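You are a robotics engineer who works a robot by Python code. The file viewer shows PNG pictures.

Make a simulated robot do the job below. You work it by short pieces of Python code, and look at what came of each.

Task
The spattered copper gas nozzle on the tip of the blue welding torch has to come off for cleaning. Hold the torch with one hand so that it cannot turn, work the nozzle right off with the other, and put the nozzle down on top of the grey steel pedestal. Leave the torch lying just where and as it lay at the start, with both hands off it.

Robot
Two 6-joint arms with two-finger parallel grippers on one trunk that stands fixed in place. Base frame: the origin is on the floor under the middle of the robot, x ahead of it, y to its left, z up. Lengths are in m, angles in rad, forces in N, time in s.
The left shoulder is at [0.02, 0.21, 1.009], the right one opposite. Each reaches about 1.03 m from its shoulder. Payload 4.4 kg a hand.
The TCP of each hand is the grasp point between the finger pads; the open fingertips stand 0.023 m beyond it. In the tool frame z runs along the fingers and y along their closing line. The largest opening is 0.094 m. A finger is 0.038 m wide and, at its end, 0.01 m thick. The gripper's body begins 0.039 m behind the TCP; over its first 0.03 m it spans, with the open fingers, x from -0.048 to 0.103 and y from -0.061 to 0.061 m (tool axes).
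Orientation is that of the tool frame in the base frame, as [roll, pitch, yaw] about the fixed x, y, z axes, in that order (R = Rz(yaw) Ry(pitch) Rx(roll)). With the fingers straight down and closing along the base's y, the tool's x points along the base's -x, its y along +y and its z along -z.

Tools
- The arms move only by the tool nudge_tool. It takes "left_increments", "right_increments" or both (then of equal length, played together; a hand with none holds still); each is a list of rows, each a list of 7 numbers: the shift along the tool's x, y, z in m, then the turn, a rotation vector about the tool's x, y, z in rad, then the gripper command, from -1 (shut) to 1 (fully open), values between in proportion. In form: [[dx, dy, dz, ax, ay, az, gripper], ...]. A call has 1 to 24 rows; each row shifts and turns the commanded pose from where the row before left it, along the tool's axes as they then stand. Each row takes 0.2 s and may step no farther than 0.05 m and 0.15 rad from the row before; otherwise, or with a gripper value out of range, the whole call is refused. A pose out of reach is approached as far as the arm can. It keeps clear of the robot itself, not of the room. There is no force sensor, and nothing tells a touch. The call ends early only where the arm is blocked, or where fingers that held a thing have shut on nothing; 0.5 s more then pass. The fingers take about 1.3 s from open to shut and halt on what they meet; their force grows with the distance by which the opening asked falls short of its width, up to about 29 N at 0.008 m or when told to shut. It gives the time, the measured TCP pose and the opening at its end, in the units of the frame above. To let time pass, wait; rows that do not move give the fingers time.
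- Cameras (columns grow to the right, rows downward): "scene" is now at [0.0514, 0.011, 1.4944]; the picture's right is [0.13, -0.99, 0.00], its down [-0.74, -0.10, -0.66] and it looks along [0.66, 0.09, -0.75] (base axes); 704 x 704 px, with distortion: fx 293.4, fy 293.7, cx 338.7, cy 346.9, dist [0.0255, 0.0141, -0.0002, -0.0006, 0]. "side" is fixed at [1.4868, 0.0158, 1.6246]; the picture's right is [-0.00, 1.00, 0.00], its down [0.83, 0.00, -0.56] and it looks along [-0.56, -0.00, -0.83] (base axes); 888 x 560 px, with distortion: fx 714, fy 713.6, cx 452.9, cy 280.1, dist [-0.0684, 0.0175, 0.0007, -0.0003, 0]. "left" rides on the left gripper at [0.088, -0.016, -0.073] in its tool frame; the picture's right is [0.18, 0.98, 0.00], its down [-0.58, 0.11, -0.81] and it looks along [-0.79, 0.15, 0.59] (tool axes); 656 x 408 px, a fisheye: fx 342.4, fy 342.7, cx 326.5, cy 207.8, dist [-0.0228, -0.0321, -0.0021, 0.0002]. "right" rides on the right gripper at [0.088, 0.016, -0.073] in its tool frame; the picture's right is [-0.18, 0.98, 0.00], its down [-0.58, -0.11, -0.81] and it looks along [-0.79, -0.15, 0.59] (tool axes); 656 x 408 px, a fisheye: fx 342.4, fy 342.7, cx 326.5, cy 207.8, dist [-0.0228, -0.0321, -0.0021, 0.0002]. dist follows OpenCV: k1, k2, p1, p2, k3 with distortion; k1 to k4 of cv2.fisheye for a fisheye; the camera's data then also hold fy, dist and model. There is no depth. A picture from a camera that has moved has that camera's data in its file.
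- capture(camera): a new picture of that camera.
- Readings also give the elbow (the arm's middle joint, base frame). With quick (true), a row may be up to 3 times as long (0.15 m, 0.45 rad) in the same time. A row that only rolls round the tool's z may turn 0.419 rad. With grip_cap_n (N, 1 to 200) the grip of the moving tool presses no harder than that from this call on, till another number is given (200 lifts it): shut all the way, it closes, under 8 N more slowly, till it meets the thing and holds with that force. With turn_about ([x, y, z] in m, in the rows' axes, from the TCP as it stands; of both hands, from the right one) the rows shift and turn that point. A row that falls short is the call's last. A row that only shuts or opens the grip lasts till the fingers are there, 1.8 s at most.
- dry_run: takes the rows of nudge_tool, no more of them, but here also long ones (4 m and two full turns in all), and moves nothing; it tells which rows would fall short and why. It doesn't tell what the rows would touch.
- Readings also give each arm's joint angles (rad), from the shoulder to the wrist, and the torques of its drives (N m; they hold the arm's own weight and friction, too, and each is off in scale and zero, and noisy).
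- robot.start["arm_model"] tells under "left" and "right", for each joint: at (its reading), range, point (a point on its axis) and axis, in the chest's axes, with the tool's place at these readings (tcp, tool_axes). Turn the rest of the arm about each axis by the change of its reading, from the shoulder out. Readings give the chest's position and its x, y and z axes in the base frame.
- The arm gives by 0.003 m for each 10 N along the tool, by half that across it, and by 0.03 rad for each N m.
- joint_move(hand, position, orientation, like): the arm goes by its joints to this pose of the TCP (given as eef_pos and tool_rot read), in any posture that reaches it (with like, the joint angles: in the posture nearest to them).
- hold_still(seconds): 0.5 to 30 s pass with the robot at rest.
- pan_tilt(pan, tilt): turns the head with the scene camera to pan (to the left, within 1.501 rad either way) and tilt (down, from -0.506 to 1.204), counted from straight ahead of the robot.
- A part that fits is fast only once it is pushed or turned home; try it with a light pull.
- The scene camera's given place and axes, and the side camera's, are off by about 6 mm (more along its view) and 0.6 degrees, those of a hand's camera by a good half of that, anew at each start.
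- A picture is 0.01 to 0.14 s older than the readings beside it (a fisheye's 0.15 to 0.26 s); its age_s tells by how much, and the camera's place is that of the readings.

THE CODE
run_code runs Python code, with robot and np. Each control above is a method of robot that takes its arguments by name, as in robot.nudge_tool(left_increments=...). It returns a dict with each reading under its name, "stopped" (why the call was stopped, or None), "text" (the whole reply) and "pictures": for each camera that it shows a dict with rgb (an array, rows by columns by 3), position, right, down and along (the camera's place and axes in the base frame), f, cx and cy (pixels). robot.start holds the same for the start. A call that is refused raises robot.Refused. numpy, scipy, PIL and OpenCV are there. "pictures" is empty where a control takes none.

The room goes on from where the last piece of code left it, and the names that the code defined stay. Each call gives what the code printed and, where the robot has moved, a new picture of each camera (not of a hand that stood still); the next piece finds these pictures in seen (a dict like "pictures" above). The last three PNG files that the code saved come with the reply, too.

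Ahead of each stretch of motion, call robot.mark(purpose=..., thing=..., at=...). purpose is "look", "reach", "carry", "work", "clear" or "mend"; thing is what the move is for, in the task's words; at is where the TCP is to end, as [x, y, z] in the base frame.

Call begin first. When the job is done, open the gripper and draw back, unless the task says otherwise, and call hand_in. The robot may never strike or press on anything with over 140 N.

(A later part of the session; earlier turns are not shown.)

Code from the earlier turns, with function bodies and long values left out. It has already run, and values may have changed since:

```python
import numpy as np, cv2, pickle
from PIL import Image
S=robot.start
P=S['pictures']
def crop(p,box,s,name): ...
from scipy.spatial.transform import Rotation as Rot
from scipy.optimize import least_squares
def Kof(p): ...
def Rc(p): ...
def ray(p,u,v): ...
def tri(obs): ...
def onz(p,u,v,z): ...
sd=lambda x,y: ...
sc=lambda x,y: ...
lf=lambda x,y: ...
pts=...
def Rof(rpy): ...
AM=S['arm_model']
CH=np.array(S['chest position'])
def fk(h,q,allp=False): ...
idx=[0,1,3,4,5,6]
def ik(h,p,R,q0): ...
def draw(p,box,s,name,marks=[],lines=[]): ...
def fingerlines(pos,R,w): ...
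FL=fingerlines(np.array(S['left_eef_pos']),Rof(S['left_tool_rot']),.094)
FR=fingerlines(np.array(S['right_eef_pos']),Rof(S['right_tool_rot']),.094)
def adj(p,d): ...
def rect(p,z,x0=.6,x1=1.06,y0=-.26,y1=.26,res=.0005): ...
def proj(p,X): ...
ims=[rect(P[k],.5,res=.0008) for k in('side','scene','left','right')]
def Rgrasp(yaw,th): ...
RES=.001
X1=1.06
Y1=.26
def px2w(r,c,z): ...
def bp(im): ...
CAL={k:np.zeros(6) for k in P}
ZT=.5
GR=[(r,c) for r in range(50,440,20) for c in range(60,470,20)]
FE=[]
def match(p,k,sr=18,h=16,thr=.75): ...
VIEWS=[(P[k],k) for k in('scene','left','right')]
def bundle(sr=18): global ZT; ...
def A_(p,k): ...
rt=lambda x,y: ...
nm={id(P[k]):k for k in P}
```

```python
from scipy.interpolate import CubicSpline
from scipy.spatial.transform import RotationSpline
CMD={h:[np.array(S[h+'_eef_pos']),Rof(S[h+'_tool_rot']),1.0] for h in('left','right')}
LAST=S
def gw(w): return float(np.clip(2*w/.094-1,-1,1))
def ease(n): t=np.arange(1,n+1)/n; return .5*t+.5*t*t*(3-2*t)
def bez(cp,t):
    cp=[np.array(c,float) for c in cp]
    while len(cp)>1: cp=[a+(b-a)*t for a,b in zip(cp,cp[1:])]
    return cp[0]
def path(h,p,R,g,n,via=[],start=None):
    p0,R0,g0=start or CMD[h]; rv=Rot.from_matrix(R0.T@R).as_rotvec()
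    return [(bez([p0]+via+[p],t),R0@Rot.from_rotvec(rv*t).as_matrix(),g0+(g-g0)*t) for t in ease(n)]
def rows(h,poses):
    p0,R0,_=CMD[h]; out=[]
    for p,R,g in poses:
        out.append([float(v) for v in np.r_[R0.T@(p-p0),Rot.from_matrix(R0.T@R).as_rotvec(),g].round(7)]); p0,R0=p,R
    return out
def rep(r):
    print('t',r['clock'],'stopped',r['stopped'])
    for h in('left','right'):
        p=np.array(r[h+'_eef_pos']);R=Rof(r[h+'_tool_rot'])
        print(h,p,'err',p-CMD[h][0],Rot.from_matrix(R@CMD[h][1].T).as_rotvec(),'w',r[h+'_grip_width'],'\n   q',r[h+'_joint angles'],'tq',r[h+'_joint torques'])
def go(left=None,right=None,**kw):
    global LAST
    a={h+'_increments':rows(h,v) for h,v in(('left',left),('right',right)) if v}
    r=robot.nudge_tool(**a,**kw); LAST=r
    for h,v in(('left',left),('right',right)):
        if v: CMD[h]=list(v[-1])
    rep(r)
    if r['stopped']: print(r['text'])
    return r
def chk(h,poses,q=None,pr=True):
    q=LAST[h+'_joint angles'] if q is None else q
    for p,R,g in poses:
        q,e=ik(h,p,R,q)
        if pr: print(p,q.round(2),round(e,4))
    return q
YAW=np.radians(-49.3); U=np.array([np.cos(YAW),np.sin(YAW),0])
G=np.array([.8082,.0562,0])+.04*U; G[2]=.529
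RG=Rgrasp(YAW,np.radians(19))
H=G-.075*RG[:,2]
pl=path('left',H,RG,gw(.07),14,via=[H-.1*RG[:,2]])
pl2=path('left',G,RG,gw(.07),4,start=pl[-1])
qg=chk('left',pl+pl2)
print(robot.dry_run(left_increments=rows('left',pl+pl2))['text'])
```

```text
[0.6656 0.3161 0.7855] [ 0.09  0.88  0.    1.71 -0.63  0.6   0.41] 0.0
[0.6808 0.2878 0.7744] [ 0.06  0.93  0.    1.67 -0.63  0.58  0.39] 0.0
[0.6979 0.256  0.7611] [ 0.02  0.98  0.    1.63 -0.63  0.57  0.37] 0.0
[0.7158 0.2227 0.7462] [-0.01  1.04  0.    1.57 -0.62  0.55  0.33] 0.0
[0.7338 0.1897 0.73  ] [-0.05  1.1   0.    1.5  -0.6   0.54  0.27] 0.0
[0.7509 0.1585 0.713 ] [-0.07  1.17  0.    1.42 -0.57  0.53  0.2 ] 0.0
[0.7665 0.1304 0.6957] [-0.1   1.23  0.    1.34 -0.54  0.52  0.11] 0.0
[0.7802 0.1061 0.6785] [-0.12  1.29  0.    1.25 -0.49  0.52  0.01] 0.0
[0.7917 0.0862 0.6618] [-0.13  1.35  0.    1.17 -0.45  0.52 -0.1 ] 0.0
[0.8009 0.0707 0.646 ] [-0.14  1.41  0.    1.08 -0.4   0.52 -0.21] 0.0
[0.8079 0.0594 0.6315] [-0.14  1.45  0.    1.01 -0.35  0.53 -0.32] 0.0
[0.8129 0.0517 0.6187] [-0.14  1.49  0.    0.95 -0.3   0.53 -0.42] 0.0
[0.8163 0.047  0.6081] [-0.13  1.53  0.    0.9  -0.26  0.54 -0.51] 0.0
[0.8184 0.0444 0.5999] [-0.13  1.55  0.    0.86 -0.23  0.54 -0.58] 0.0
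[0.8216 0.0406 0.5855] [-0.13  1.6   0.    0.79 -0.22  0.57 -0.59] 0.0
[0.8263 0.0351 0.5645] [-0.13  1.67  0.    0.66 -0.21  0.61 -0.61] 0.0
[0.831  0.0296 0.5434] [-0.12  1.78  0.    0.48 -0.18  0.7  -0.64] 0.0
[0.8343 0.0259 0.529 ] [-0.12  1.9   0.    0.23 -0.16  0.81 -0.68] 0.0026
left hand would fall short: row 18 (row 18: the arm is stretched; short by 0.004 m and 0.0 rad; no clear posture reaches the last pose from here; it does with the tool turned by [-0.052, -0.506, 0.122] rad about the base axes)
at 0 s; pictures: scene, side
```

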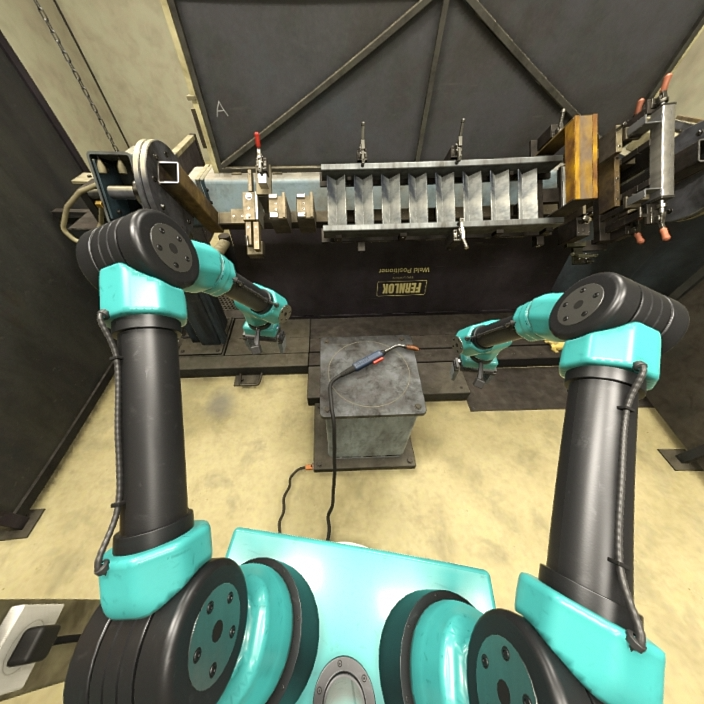

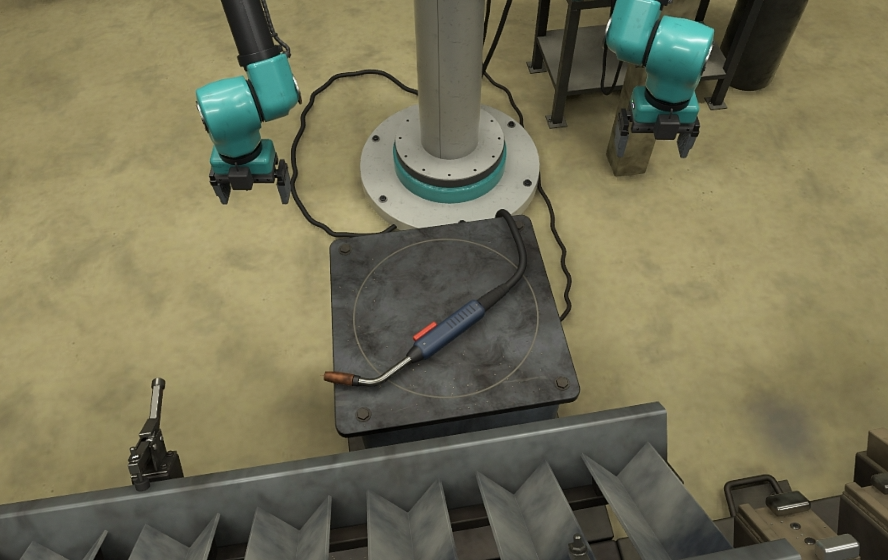

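```python
for s_ in(.03,.036):
  for th in(21,23,25):
    G=np.array([.8082,.0562,0])+s_*U; G[2]=.529
    q,e=ik('left',G,Rgrasp(YAW,np.radians(th)),[-.13,1.6,0,.79,-.22,.57,-.59]); print(s_,th,q.round(2),round(e,4))
G=np.array([.8082,.0562,0])+.035*U; G[2]=.529; RG=Rgrasp(YAW,np.radians(24))
N0=np.array([.9475,-.188,.513]); D0=np.array([-.14,-.99,0]); D0/=np.linalg.norm(D0)
E0=np.array([.8082,.0562,.513])-.075*U   # cable end of the strain relief
def Rz_(z,xh):
    z=z/np.linalg.norm(z); x=xh-z*(xh@z); x/=np.linalg.norm(x); return np.array([x,np.cross(z,x),z]).T
for yaw,pit,sh in[(-25,0,[-.02,0,.1]),(-25,15,[-.02,0,.04]),(-20,20,[-.04,0,.04]),(-30,20,[-.02,0,.03]),(-35,15,[-.0,0,.03]),(-15,15,[-.08,0.02,.06])]:
    Rw=Rot.from_rotvec([0,0,np.radians(yaw)]).as_matrix()@Rot.from_rotvec(-RG[:,1]*np.radians(pit)).as_matrix()
    Tw=lambda X:E0+sh+Rw@(X-E0)
    ql=[-.13,1.6,0,.79,-.22,.57,-.59]
    ql=chk('left',path('left',Tw(G),Rw@RG,0,10,start=(G,RG,0)),ql,False)
    Rr=Rz_(-Rw@D0,np.array([0,0,1.]))
    qr,e=ik('right',Tw(N0),Rr,[.1,1.5,0,1.2,-1.3,1.0,2])
    print(yaw,pit,sh,'G',Tw(G),'N',Tw(N0),'D',Rw@D0,'\n  L',ql.round(2),'R',qr.round(2),round(e,4))
crop(P['scene'],(440,310,520,390),10,'a.png')
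```

```text
0.03 21 [-0.11  1.78  0.    0.5  -0.15  0.64 -0.68] 0.0
0.03 23 [-0.1   1.76  0.    0.54 -0.11  0.59 -0.72] 0.0
0.03 25 [-0.1   1.75  0.    0.57 -0.07  0.55 -0.76] 0.0
0.036 21 [-0.11  1.82  0.    0.4  -0.14  0.69 -0.69] 0.0
0.036 23 [-0.11  1.8   0.    0.46 -0.11  0.63 -0.72] 0.0
0.036 25 [-0.1   1.78  0.    0.5  -0.07  0.58 -0.76] 0.0
-25 0 [-0.02, 0, 0.1] G [0.7691 0.0072 0.629 ] N [ 0.7826 -0.2393  0.613 ] D [-0.5454 -0.8382  0.    ] 
  L [-0.17  1.45  0.    1.02  0.07  0.56 -1.21] R [ 0.39  1.45  0.    1.44 -1.3  -1.21  3.  ] 0.0745
-25 15 [-0.02, 0, 0.04] G [0.7669 0.0148 0.5969] N [ 0.7794 -0.2278  0.6438] D [-0.5514 -0.8166  0.1707] 
  L [-0.07  1.51  0.    0.92  0.55  0.59 -1.71] R [ 0.34  1.34  0.    1.55 -1.23 -1.04  3.  ] 0.0621
-20 20 [-0.04, 0, 0.04] G [0.7539 0.0215 0.6057] N [ 0.7857 -0.2144  0.673 ] D [-0.4843 -0.8453  0.2255] 
  L [-0.03  1.45  0.    1.03  0.79  0.52 -1.89] R [0.32 1.39 0.   0.92 1.32 1.04 0.78] 0.0
-30 20 [-0.02, 0, 0.03] G [0.7575 0.0169 0.5957] N [ 0.7478 -0.221   0.663 ] D [-0.6237 -0.7484  0.2255] 
  L [-0.04  1.52  0.    0.9   0.66  0.68 -1.89] R [ 0.32  1.27  0.    1.67 -1.14 -1.01  3.  ] 0.0309
-35 15 [-0.0, 0, 0.03] G [0.7694 0.0115 0.5869] N [ 0.7396 -0.2296  0.6338] D [-0.6849 -0.7084  0.1707] 
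  L [-0.06  1.57  0.    0.78  0.48  0.76 -1.76] R [ 0.35  1.34  0.    1.62 -1.12 -1.08  3.  ] 0.0187
-15 15 [-0.08, 0.02, 0.06] G [0.7236 0.0411 0.6169] N [ 0.778  -0.1957  0.6638] D [-0.4013 -0.8999  0.1707] 
  L [-0.04  1.36  0.    1.22  0.8   0.36 -1.86] R [0.31 1.44 0.   0.85 1.28 1.14 0.79] 0.0
at 0 s; pictures: a.png
```

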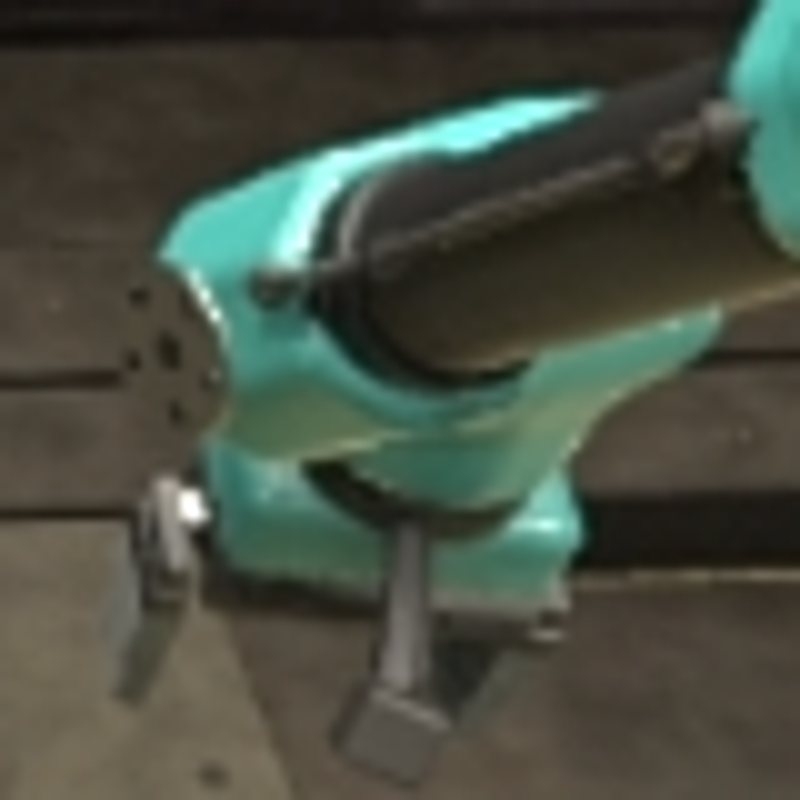

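```python
RG=Rgrasp(YAW,np.radians(23))
H=G-.065*RG[:,2]
pl=path('left',H,RG,gw(.07),13,via=[H-.1*RG[:,2]])
print(robot.dry_run(left_increments=rows('left',pl+path('left',G-[0,0,.002],RG,gw(.07),4,start=pl[-1])))['text'])
robot.mark(purpose='reach',thing='blue welding torch',at=G.tolist())
r1=go(left=pl)
print(r1['pictures'].keys())
```

```text
every row is in reach
t 3.1 stopped None
left [0.8144 0.0468 0.5901] err [-0.0001 -0.0021  0.0013] [0.003  0.0033 0.0016] w 0.071 
   q [-0.113, 1.543, 0.0, 0.901, -0.157, 0.452, -0.658] tq [-12.77, -38.56, -3.21, -3.02, -1.01, -0.55, 0.04]
right [ 0.6862 -0.3284  0.7072] err [0. 0. 0.] [0. 0. 0.] w 0.094 
   q [0.147, 1.035, 0.0, 1.59, -0.677, 0.572, 0.44] tq [-11.04, -38.48, 0.14, -6.26, -0.44, 0.18, -0.16]
dict_keys([])
at 3 s; pictures: scene, left, side
```

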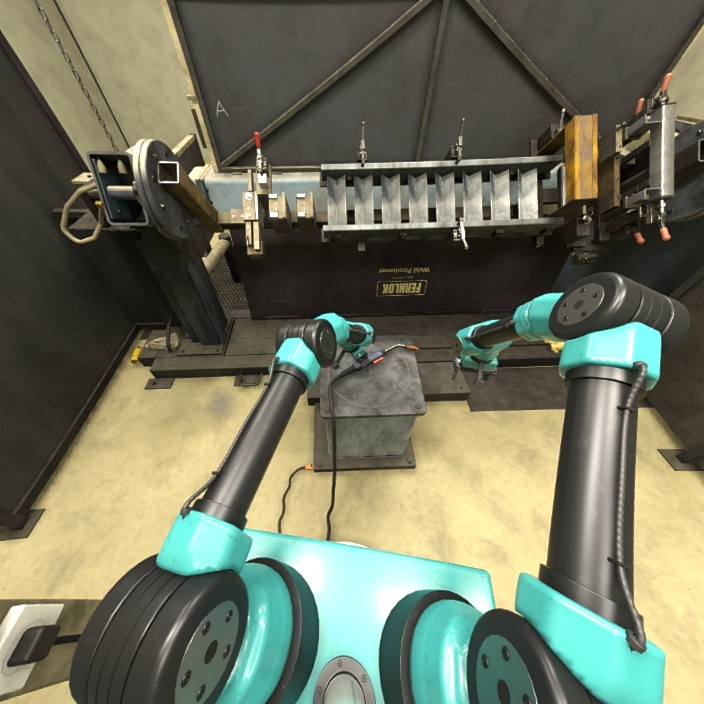

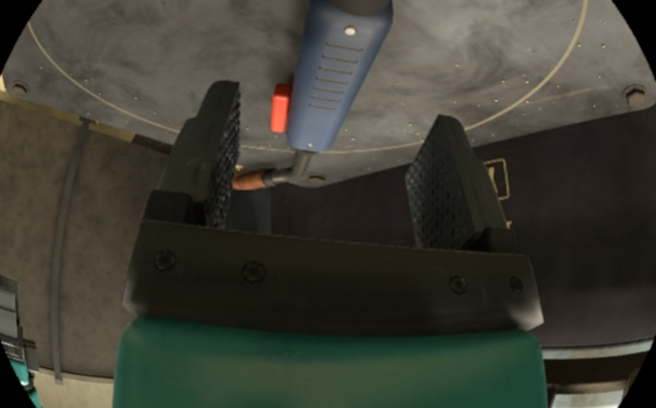

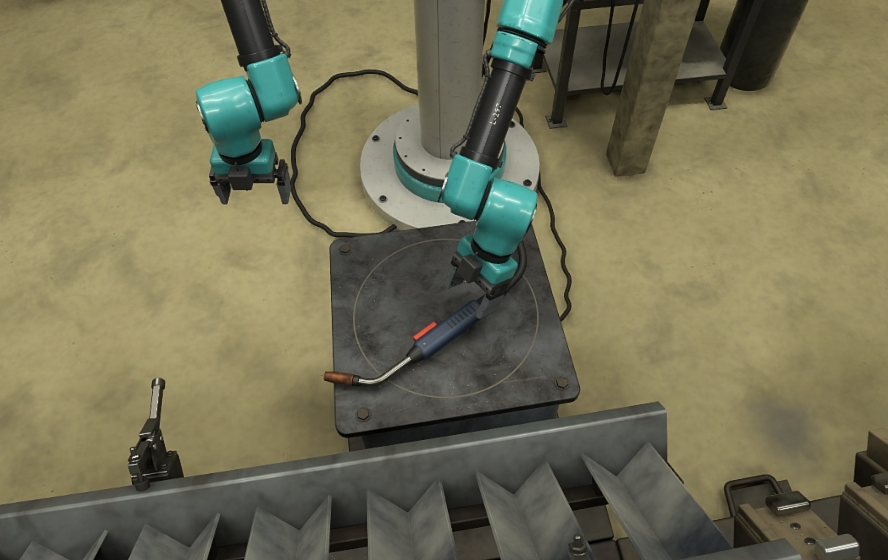

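```python
P1=dict(seen)
VIEWS.append((P1['left'],'left')); bundle(10); bundle(5)
nm[id(P1['left'])]='left'
pts['screw2'].append((P1['left'],350,31))
for k,o in pts.items(): print(k,*tri([(A_(p,nm[id(p)]),u,v) for p,u,v in o]))
draw(A_(P1['left'],'left'),(180,0,480,260),4,'a.png',lines=fingerlines(np.array(r1['left_eef_pos']),Rof(r1['left_tool_rot']),.071)+fingerlines(G,RG,.036))
c=robot.capture(camera='right')['pictures']['right']; crop(c,(456,0,656,220),5,'b.png')
print(fk('left',r1['left_joint angles'])[0], (P1['left']['position']-r1['left_eef_pos'])@Rof(r1['left_tool_rot']))
```

```text
scene 176 0.06
left 99 0.11
right 84 0.12
left 87 0.26
scene [-0.0028 -0.0011  0.006   0.0001 -0.0073  0.0002] [0.0031 0.0031 0.0029 0.0028 0.0028 0.0028]
right [ 0.0003 -0.0035  0.0009  0.0009  0.0019 -0.0002] [0.0015 0.0016 0.0017 0.0022 0.0023 0.0022]
left [-0.002   0.0029 -0.0031 -0.0087  0.0048 -0.0035] [0.0013 0.0017 0.0013 0.0014 0.0022 0.0014]
side [-0.0007 -0.0027 -0.001  -0.0061  0.0015 -0.0034] [0.0028 0.0024 0.0035 0.0015 0.002  0.002 ]
ZT 0.49981448044516585 0.0018817019222735515
scene 175 0.05
left 98 0.12
right 84 0.12
left 84 0.21
scene [-0.0027 -0.0011  0.0061 -0.     -0.0074 -0.0003] [0.0031 0.0031 0.0029 0.0028 0.0028 0.0028]
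right [ 0.0002 -0.0033  0.001   0.001   0.0021 -0.0008] [0.0015 0.0016 0.0017 0.0022 0.0023 0.0022]
left [-0.0018  0.0027 -0.003  -0.0087  0.0047 -0.0038] [0.0013 0.0017 0.0013 0.0014 0.0022 0.0014]
side [-0.0015 -0.0035 -0.0012 -0.0067  0.0021 -0.0042] [0.0028 0.0024 0.0035 0.0015 0.002  0.002 ]
ZT 0.49969091448484004 0.0018821091693946958
tip [ 0.9444 -0.2085  0.5172] [array([-1.2, -0.7]), array([-0.2, -0.2]), array([ 0.5, -0.3])]
nozbase [ 0.9515 -0.1565  0.5157] [array([-0.1, -0.5]), array([0.2, 0.1]), array([0.5, 0.2])]
bolt_farright [ 1.0096 -0.1371  0.5017] [array([-0.2,  0.1]), array([-0.1,  0.3]), array([-0.1,  0.6])]
bolt_nearright [ 0.664  -0.1974  0.5028] [array([-0.1, -0. ]), array([-0.1, -0. ])]
bolt_farleft [0.9491 0.2042 0.5017] [array([ 0.4, -0. ]), array([0.1, 0. ])]
screw1 [ 0.8879 -0.0369  0.5299] [array([-0.5, -0.1]), array([-0.2,  0. ]), array([-0.1,  0.2])]
screw2 [0.8079 0.0562 0.5294] [array([0.1, 0.3]), array([-0.2,  0.1]), array([-1. ,  0.8]), array([-0.1, -0.1]), array([-0.1, -1.2])]
trig_f [ 0.8724 -0.0549  0.5182] [array([-0.4,  0.3]), array([-0.3, -0. ]), array([-0.4, -0.1])]
trig_b [ 0.8398 -0.0171  0.5193] [array([ 0.3, -0. ]), array([0.1, 0.3]), array([-0.1,  0.8])]
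neck0 [ 0.9111 -0.0618  0.5198] [array([-0.9, -0. ]), array([-0.3, -0. ])]
[0.814  0.0482 0.5894] [ 0.0881 -0.0167 -0.0716]
at 3 s; pictures: a.png, b.png
```

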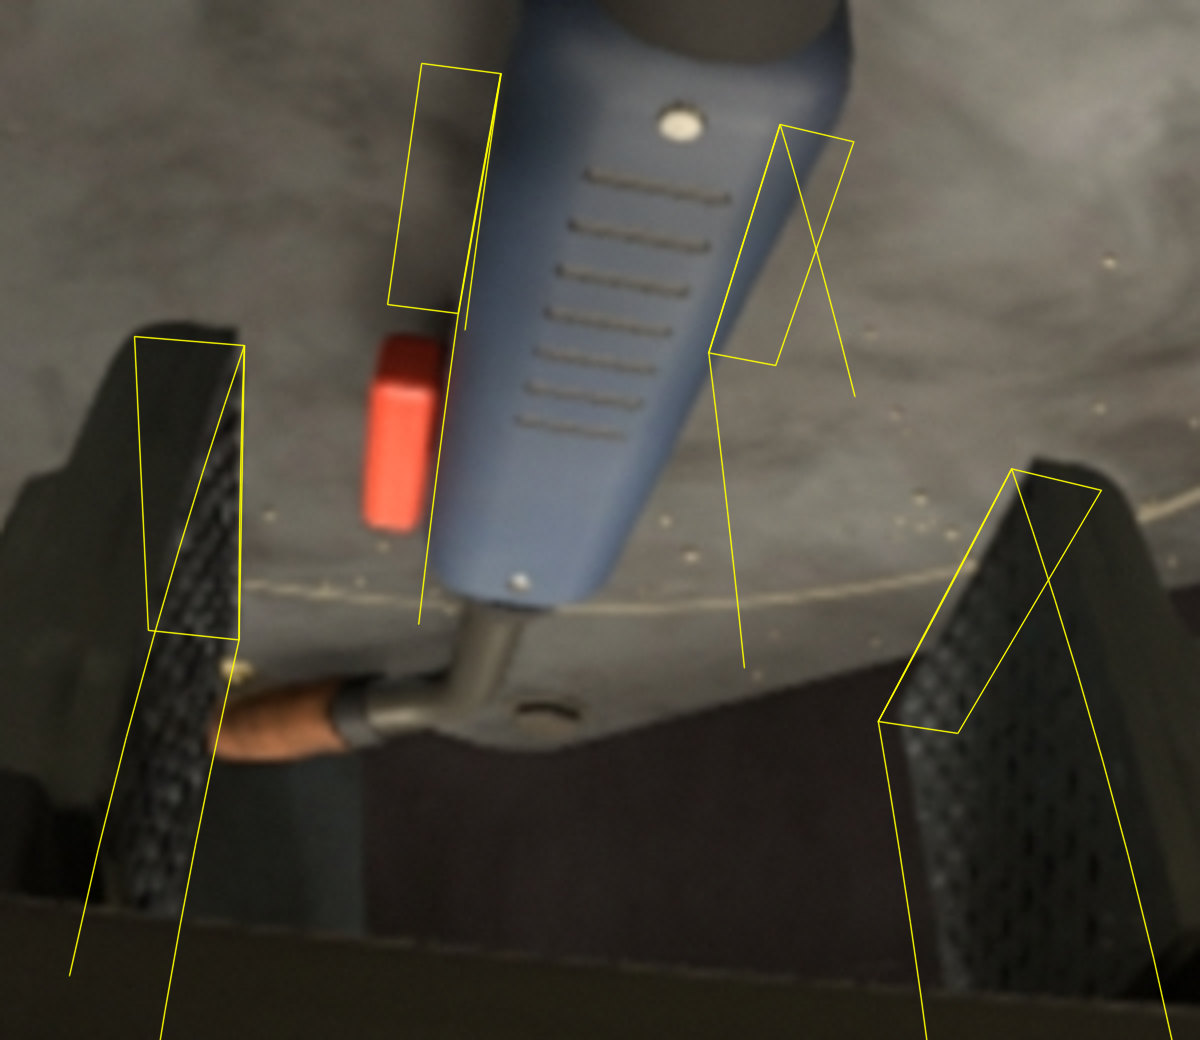

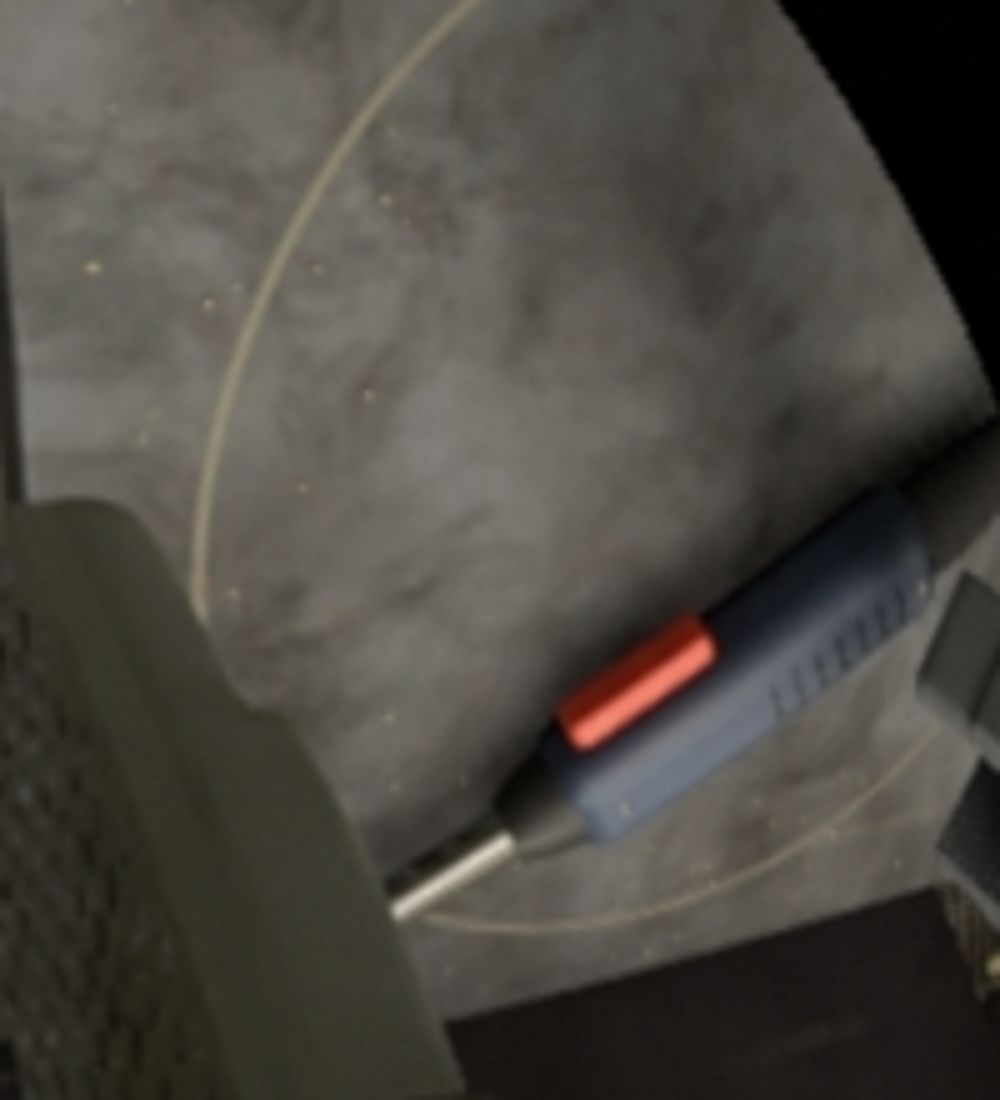

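```python
G=np.array([.8079,.0562,0])+.037*U; G[2]=.5305
r2=go(left=path('left',G,RG,gw(.06),5))
c=robot.capture(camera='right')['pictures']['right']; draw(A_(c,'right'),(536,50,656,190),8,'b.png',lines=fingerlines(G,RG,.06))
c=robot.capture(camera='left')['pictures']['left']; P2l=c
draw(A_(c,'left'),(180,0,480,260),4,'a.png',marks=[[.8879,-.0369,.5299]],lines=[np.linspace(G-.03*U,G+.1*U,20)])
```

```text
t 4.6 stopped None
left [0.8323 0.0262 0.5302] err [ 0.0003 -0.0019 -0.0003] [0.0018 0.0047 0.0008] w 0.0602 
   q [-0.11, 1.801, 0.0, 0.449, -0.11, 0.646, -0.714] tq [-13.94, -38.35, -3.88, -4.15, -0.96, -0.37, -0.02]
right [ 0.6862 -0.3284  0.7072] err [0. 0. 0.] [0. 0. 0.] w 0.094 
   q [0.147, 1.035, 0.0, 1.59, -0.677, 0.572, 0.44] tq [-11.35, -37.97, 0.07, -4.48, -0.41, 0.01, -0.18]
at 5 s; pictures: scene, left, side, b.png, a.png
```

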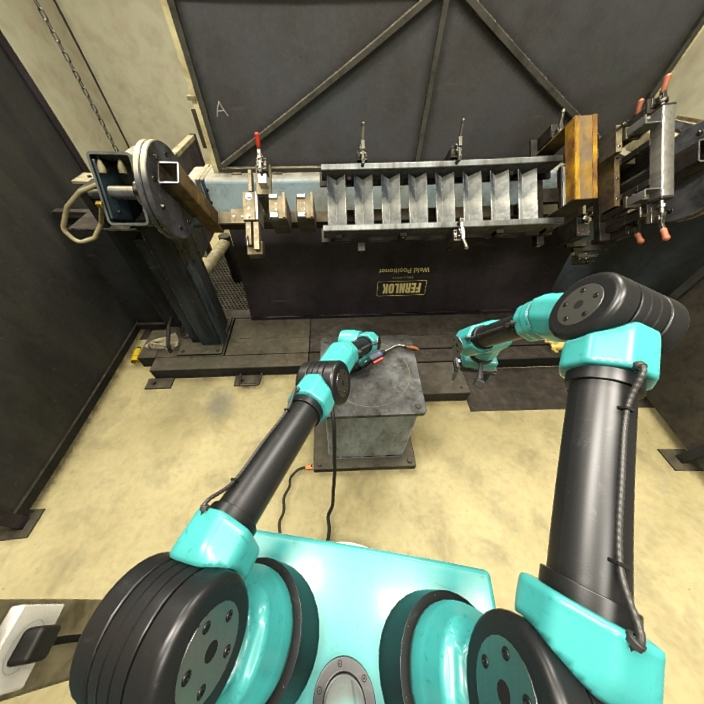

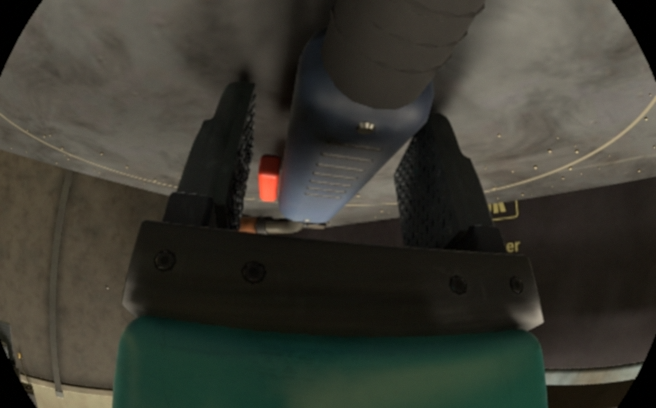

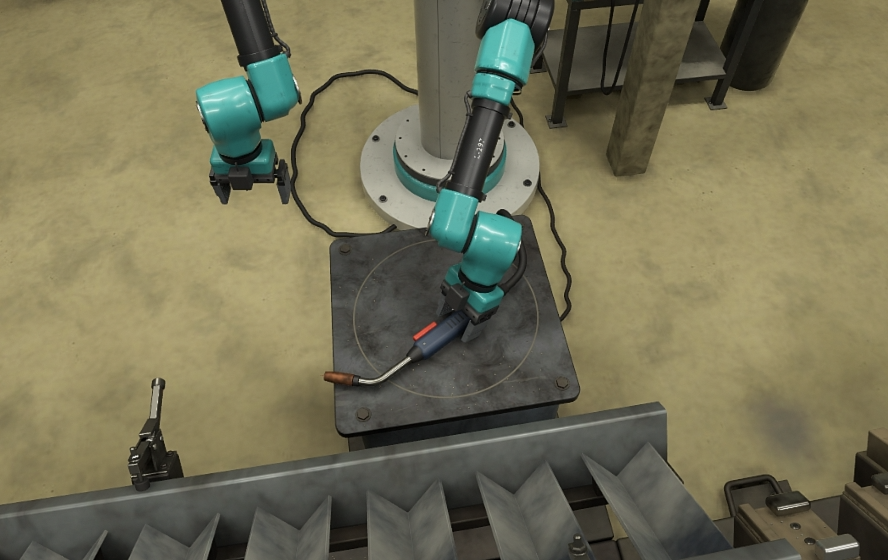

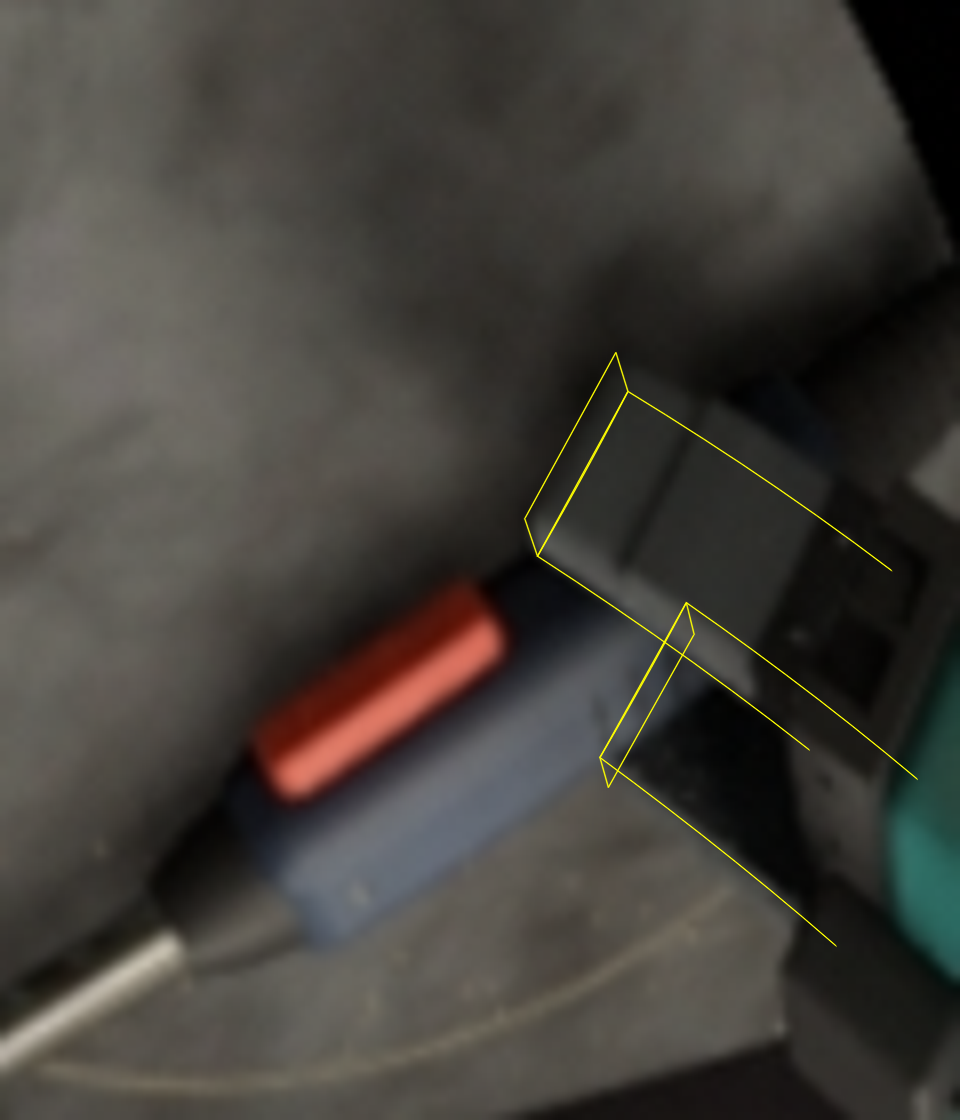

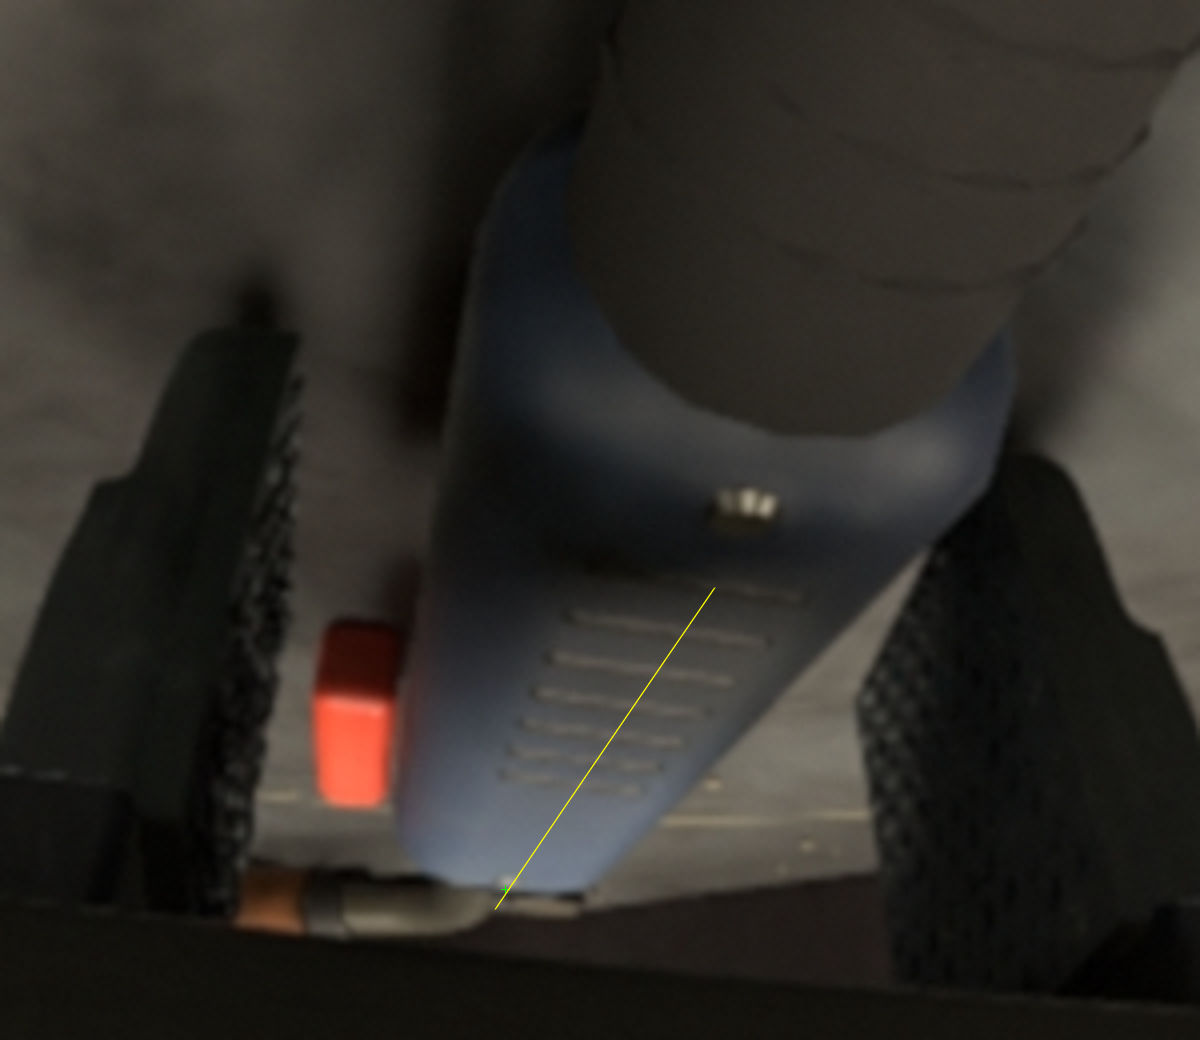

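```python
r3=go(left=[(G,RG,-1.)])
c=robot.capture(camera='left')['pictures']['left']; P3l=c
draw(A_(c,'left'),(180,0,480,260),4,'a.png',marks=[[.8879,-.0369,.5299]])
c=robot.capture(camera='side')['pictures']['side']; P3s=c; crop(c,(310,280,530,410),5,'b.png')
```

```text
t 5.3 stopped None
left [0.8322 0.0262 0.5301] err [ 0.0002 -0.0019 -0.0004] [0.0016 0.0033 0.0022] w 0.0359 
   q [-0.11, 1.799, 0.0, 0.452, -0.112, 0.642, -0.71] tq [-13.83, -39.09, -4.51, -3.84, -1.08, -0.43, -0.06]
right [ 0.6861 -0.3284  0.7072] err [-0.0001  0.      0.    ] [0. 0. 0.] w 0.094 
   q [0.147, 1.035, 0.0, 1.59, -0.677, 0.572, 0.44] tq [-11.18, -37.75, 0.4, -5.86, -0.53, 0.16, -0.07]
at 5 s; pictures: scene, left, side, a.png, b.png
```

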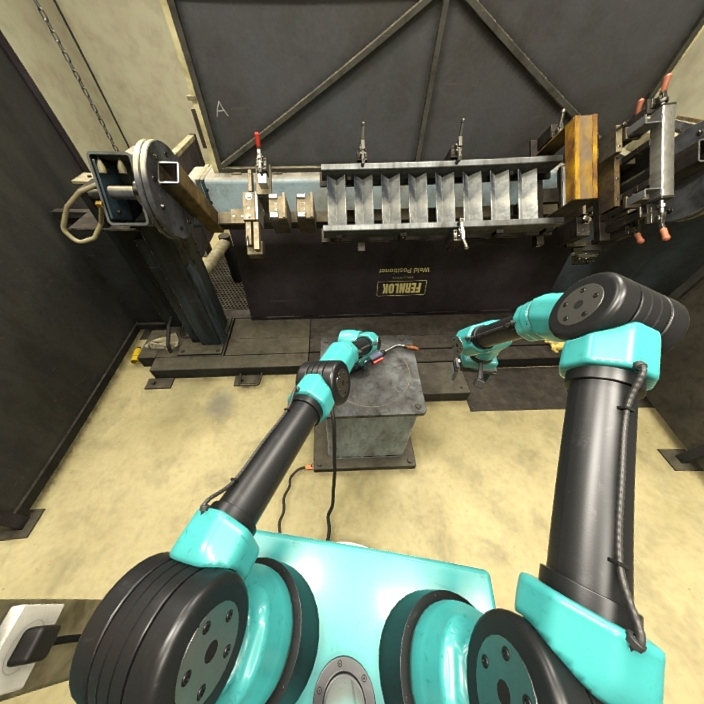

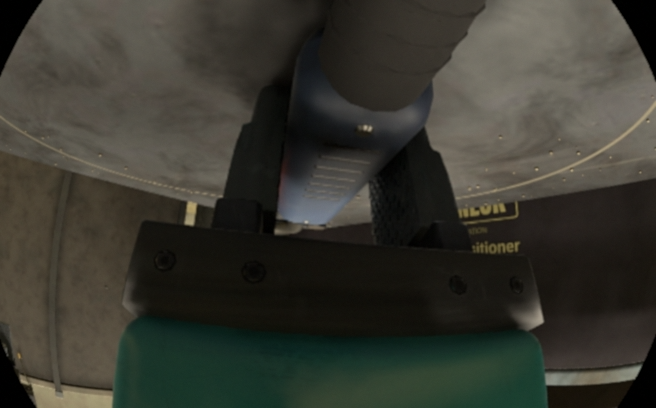

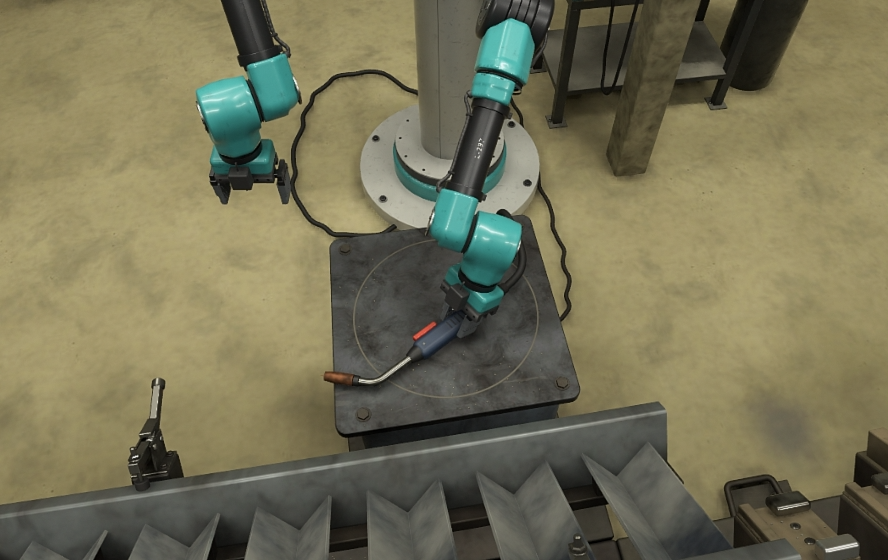

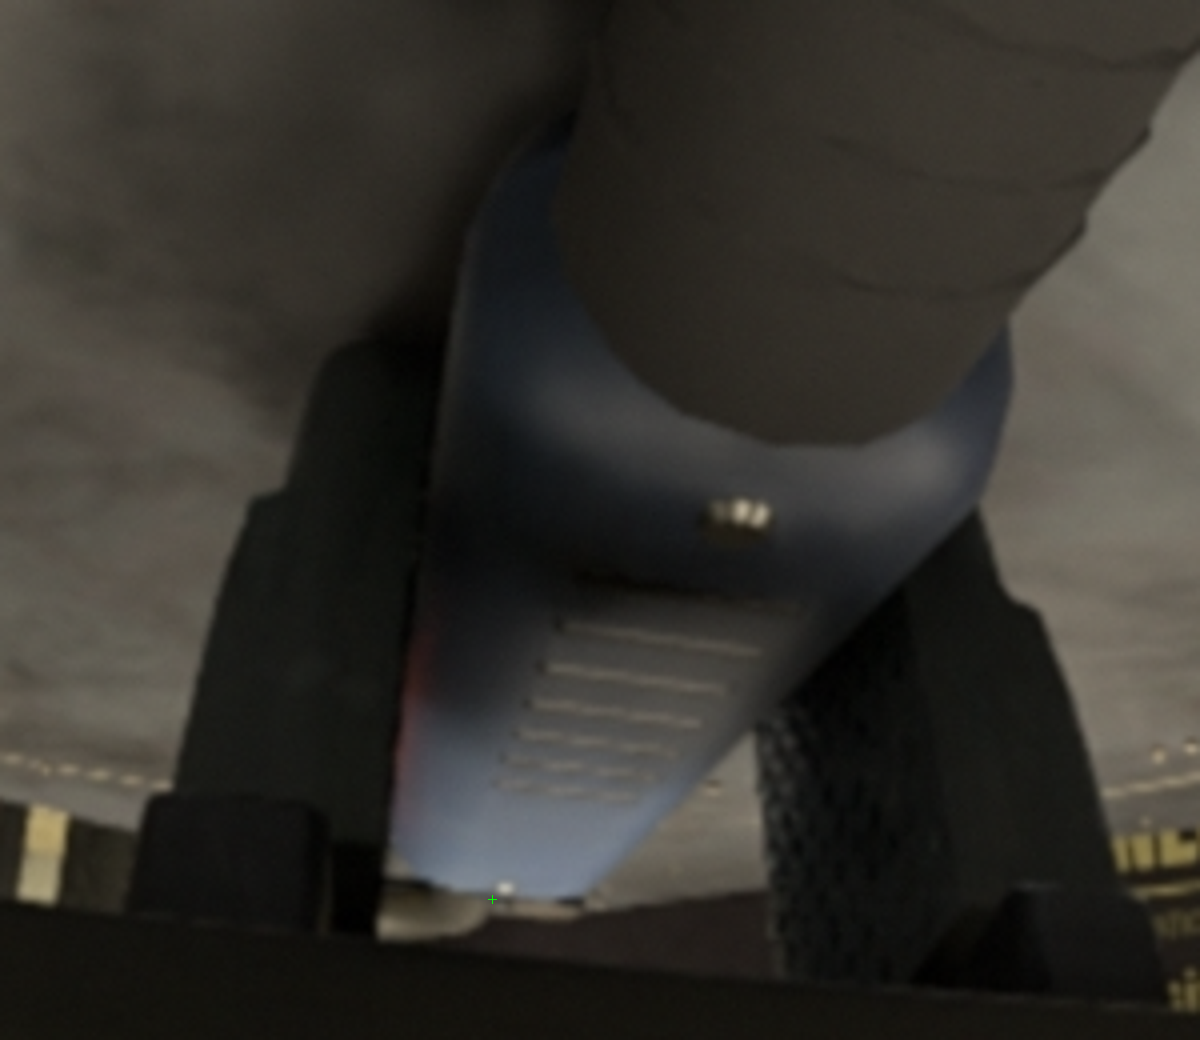

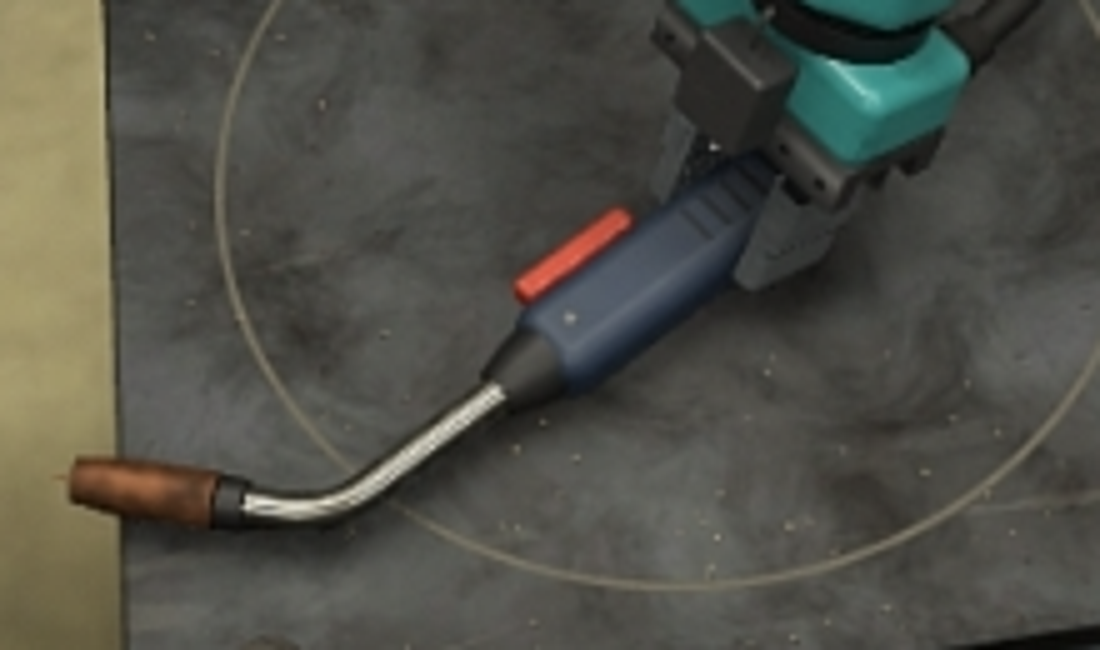

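```python
ps=A_(P['side'],'side')
ZA=.5147
TIP0=onz(ps,*sd(72,479)[1:],ZA); BASE0=onz(ps,*sd(215,500.5)[1:],ZA)
print(TIP0,BASE0,np.linalg.norm(TIP0-BASE0)); D0=(TIP0-BASE0)/np.linalg.norm(TIP0-BASE0); print(D0,np.degrees(np.arctan2(D0[1],D0[0])))
D0=np.array([np.cos(YAW-np.radians(50)),np.sin(YAW-np.radians(50)),0])
E0=np.array([.8079,.0562,ZA])-.075*U
def torchT(a,b):
    Rw=Rot.from_rotvec([0,0,np.radians(-26)*b]).as_matrix()@Rot.from_rotvec(-RG[:,1]*np.radians(15)*a).as_matrix()
    sh=np.array([-.02*b,0,.03*a]); return Rw,E0+sh-Rw@E0
ss=lambda t:(lambda t:t*t*(3-2*t))(np.clip(t,0,1))
n=22; pl=[]
for i in range(1,n+1):
    Rw,tw=torchT(ss(i/12),ss((i-3)/14)); pl.append((Rw@G+tw,Rw@RG,-1.))
DW=Rw@D0; BW=Rw@BASE0+tw; NW=BW+.032*DW
RR=Rz_(-DW,np.array([0,0,1.]))
pr=path('right',NW+.085*DW,RR,gw(.06),n)
print(NW,DW,max(np.linalg.norm(r[3:6]) for r in rows('right',pr)))
chk('left',pl[::3]); chk('right',pr)
print(robot.dry_run(left_increments=rows('left',pl),right_increments=rows('right',pr))['text'])
```

```text
[ 0.9445 -0.2068  0.5147] [ 0.9521 -0.1568  0.5147] 0.050599309117493975
[-0.1499 -0.9887  0.    ] -98.6192973655121
[ 0.7727 -0.2286  0.6356] [-0.5834 -0.795   0.1664] 0.13828099507387123
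[0.832  0.0282 0.5317] [-0.11  1.78  0.    0.48 -0.1   0.62 -0.72] 0.0
[0.8303 0.0287 0.5458] [-0.1   1.71  0.    0.63 -0.02  0.51 -0.8 ] 0.0
[0.8178 0.0252 0.5672] [-0.09  1.61  0.    0.77  0.21  0.44 -1.09] 0.0
[0.7978 0.0202 0.5847] [-0.08  1.55  0.    0.85  0.46  0.48 -1.44] 0.0
[0.7783 0.0152 0.5889] [-0.07  1.53  0.    0.89  0.52  0.55 -1.61] 0.0
[0.7664 0.0125 0.5889] [-0.07  1.52  0.    0.91  0.52  0.59 -1.68] 0.0
[0.7654 0.0124 0.5889] [-0.07  1.52  0.    0.91  0.52  0.59 -1.69] 0.0
[0.7654 0.0124 0.5889] [-0.07  1.52  0.    0.91  0.52  0.59 -1.69] 0.0
[ 0.6872 -0.3276  0.7057] [ 0.15  1.05  0.    1.54 -0.57  0.6   0.38] 0.0
[ 0.6883 -0.3266  0.7039] [ 0.15  1.06  0.    1.49 -0.46  0.64  0.33] 0.0
[ 0.6897 -0.3254  0.7018] [ 0.16  1.07  0.    1.44 -0.34  0.68  0.29] 0.0
[ 0.6912 -0.3241  0.6995] [ 0.17  1.09  0.    1.38 -0.23  0.73  0.25] 0.0
[ 0.6928 -0.3226  0.6969] [ 0.19  1.11  0.    1.33 -0.11  0.79  0.23] 0.0
[ 0.6946 -0.3211  0.6941] [ 0.2   1.13  0.    1.27 -0.    0.84  0.22] 0.0
[ 0.6965 -0.3194  0.6912] [0.22 1.15 0.   1.21 0.1  0.9  0.23] 0.0
[ 0.6985 -0.3177  0.6881] [0.25 1.17 0.   1.16 0.2  0.95 0.24] 0.0
[ 0.7005 -0.3159  0.6849] [0.27 1.19 0.   1.12 0.3  1.   0.27] 0.0
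[ 0.7026 -0.3141  0.6817] [0.29 1.21 0.   1.08 0.4  1.04 0.3 ] 0.0
[ 0.7047 -0.3123  0.6784] [0.31 1.23 0.   1.05 0.5  1.07 0.33] 0.0
[ 0.7068 -0.3105  0.6752] [0.34 1.25 0.   1.03 0.6  1.1  0.37] 0.0
[ 0.7088 -0.3087  0.672 ] [0.36 1.26 0.   1.01 0.7  1.11 0.41] 0.0
[ 0.7109 -0.3069  0.6688] [0.38 1.27 0.   1.01 0.79 1.12 0.44] 0.0
[ 0.7128 -0.3052  0.6657] [0.4  1.29 0.   1.01 0.89 1.13 0.47] 0.0
[ 0.7147 -0.3035  0.6628] [0.42 1.3  0.   1.01 0.98 1.13 0.5 ] 0.0
[ 0.7165 -0.302   0.66  ] [0.43 1.31 0.   1.02 1.07 1.12 0.52] 0.0
[ 0.7182 -0.3005  0.6574] [0.45 1.32 0.   1.04 1.16 1.12 0.53] 0.0
[ 0.7197 -0.2992  0.6551] [0.46 1.32 0.   1.05 1.24 1.11 0.55] 0.0
[ 0.721 -0.298  0.653] [0.47 1.33 0.   1.07 1.31 1.11 0.55] 0.0
[ 0.7222 -0.297   0.6512] [0.48 1.33 0.   1.08 1.37 1.1  0.56] 0.0
[ 0.7231 -0.2962  0.6497] [0.48 1.34 0.   1.1  1.42 1.1  0.57] 0.0
every row is in reach
at 5 s; pictures: scene, side
```

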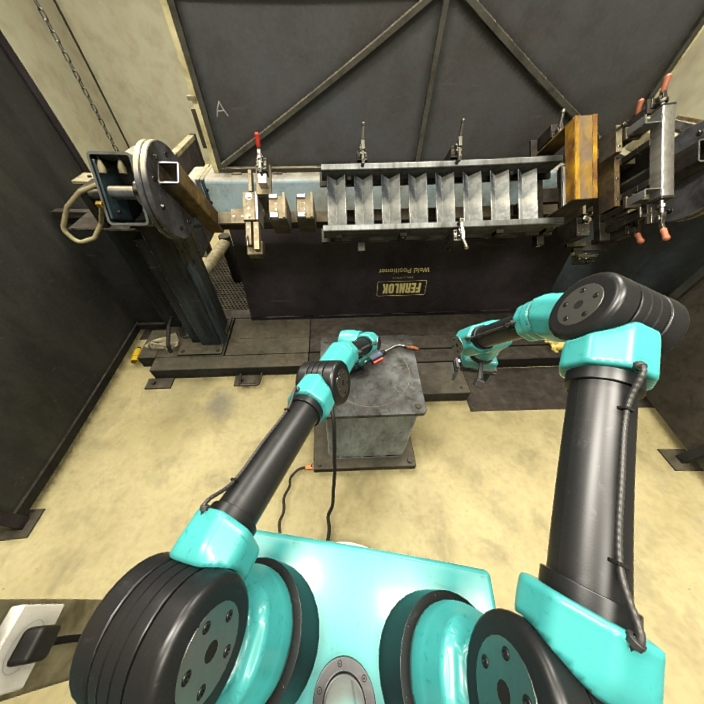

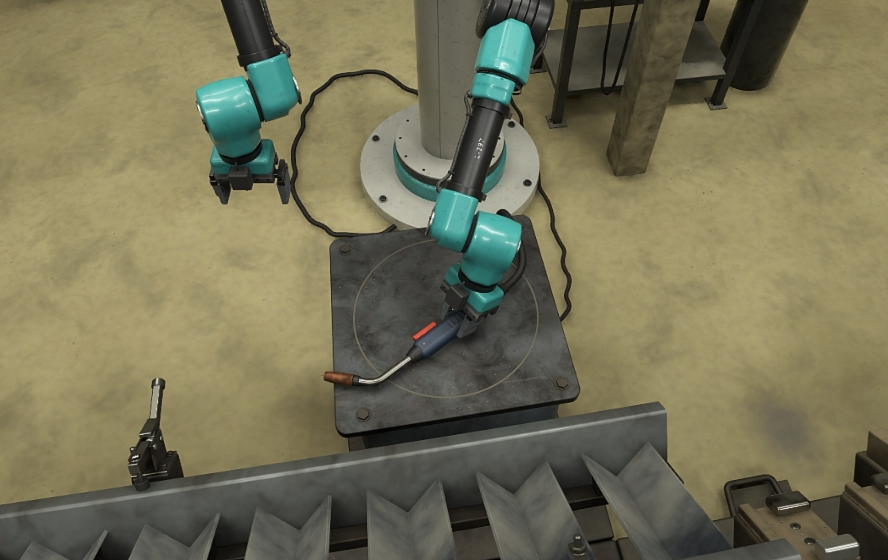

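```python
PL_UP=pl
robot.mark(purpose='carry',thing='blue welding torch',at=pl[-1][0].tolist())
r4=go(left=pl[:7],right=pr[:7])
c=robot.capture(camera='left')['pictures']['left']; crop(c,(180,0,480,260),4,'a.png')
```

```text
t 7.3 stopped None
left [0.8182 0.0246 0.566 ] err [ 0.0004 -0.0006 -0.0012] [0.0112 0.0012 0.0113] w 0.0359 
   q [-0.098, 1.613, 0.0, 0.778, 0.187, 0.428, -1.058] tq [-15.51, -43.46, -4.36, -6.63, -0.89, -0.8, -0.19]
right [ 0.6958 -0.3181  0.6911] err [-0.0007  0.0013 -0.0001] [0.0006 0.0004 0.0005] w 0.0836 
   q [0.223, 1.145, 0.0, 1.222, 0.101, 0.894, 0.227] tq [-11.07, -40.08, 0.19, -6.52, -0.09, 0.31, -0.16]
at 7 s; pictures: scene, right, left, side, a.png
```

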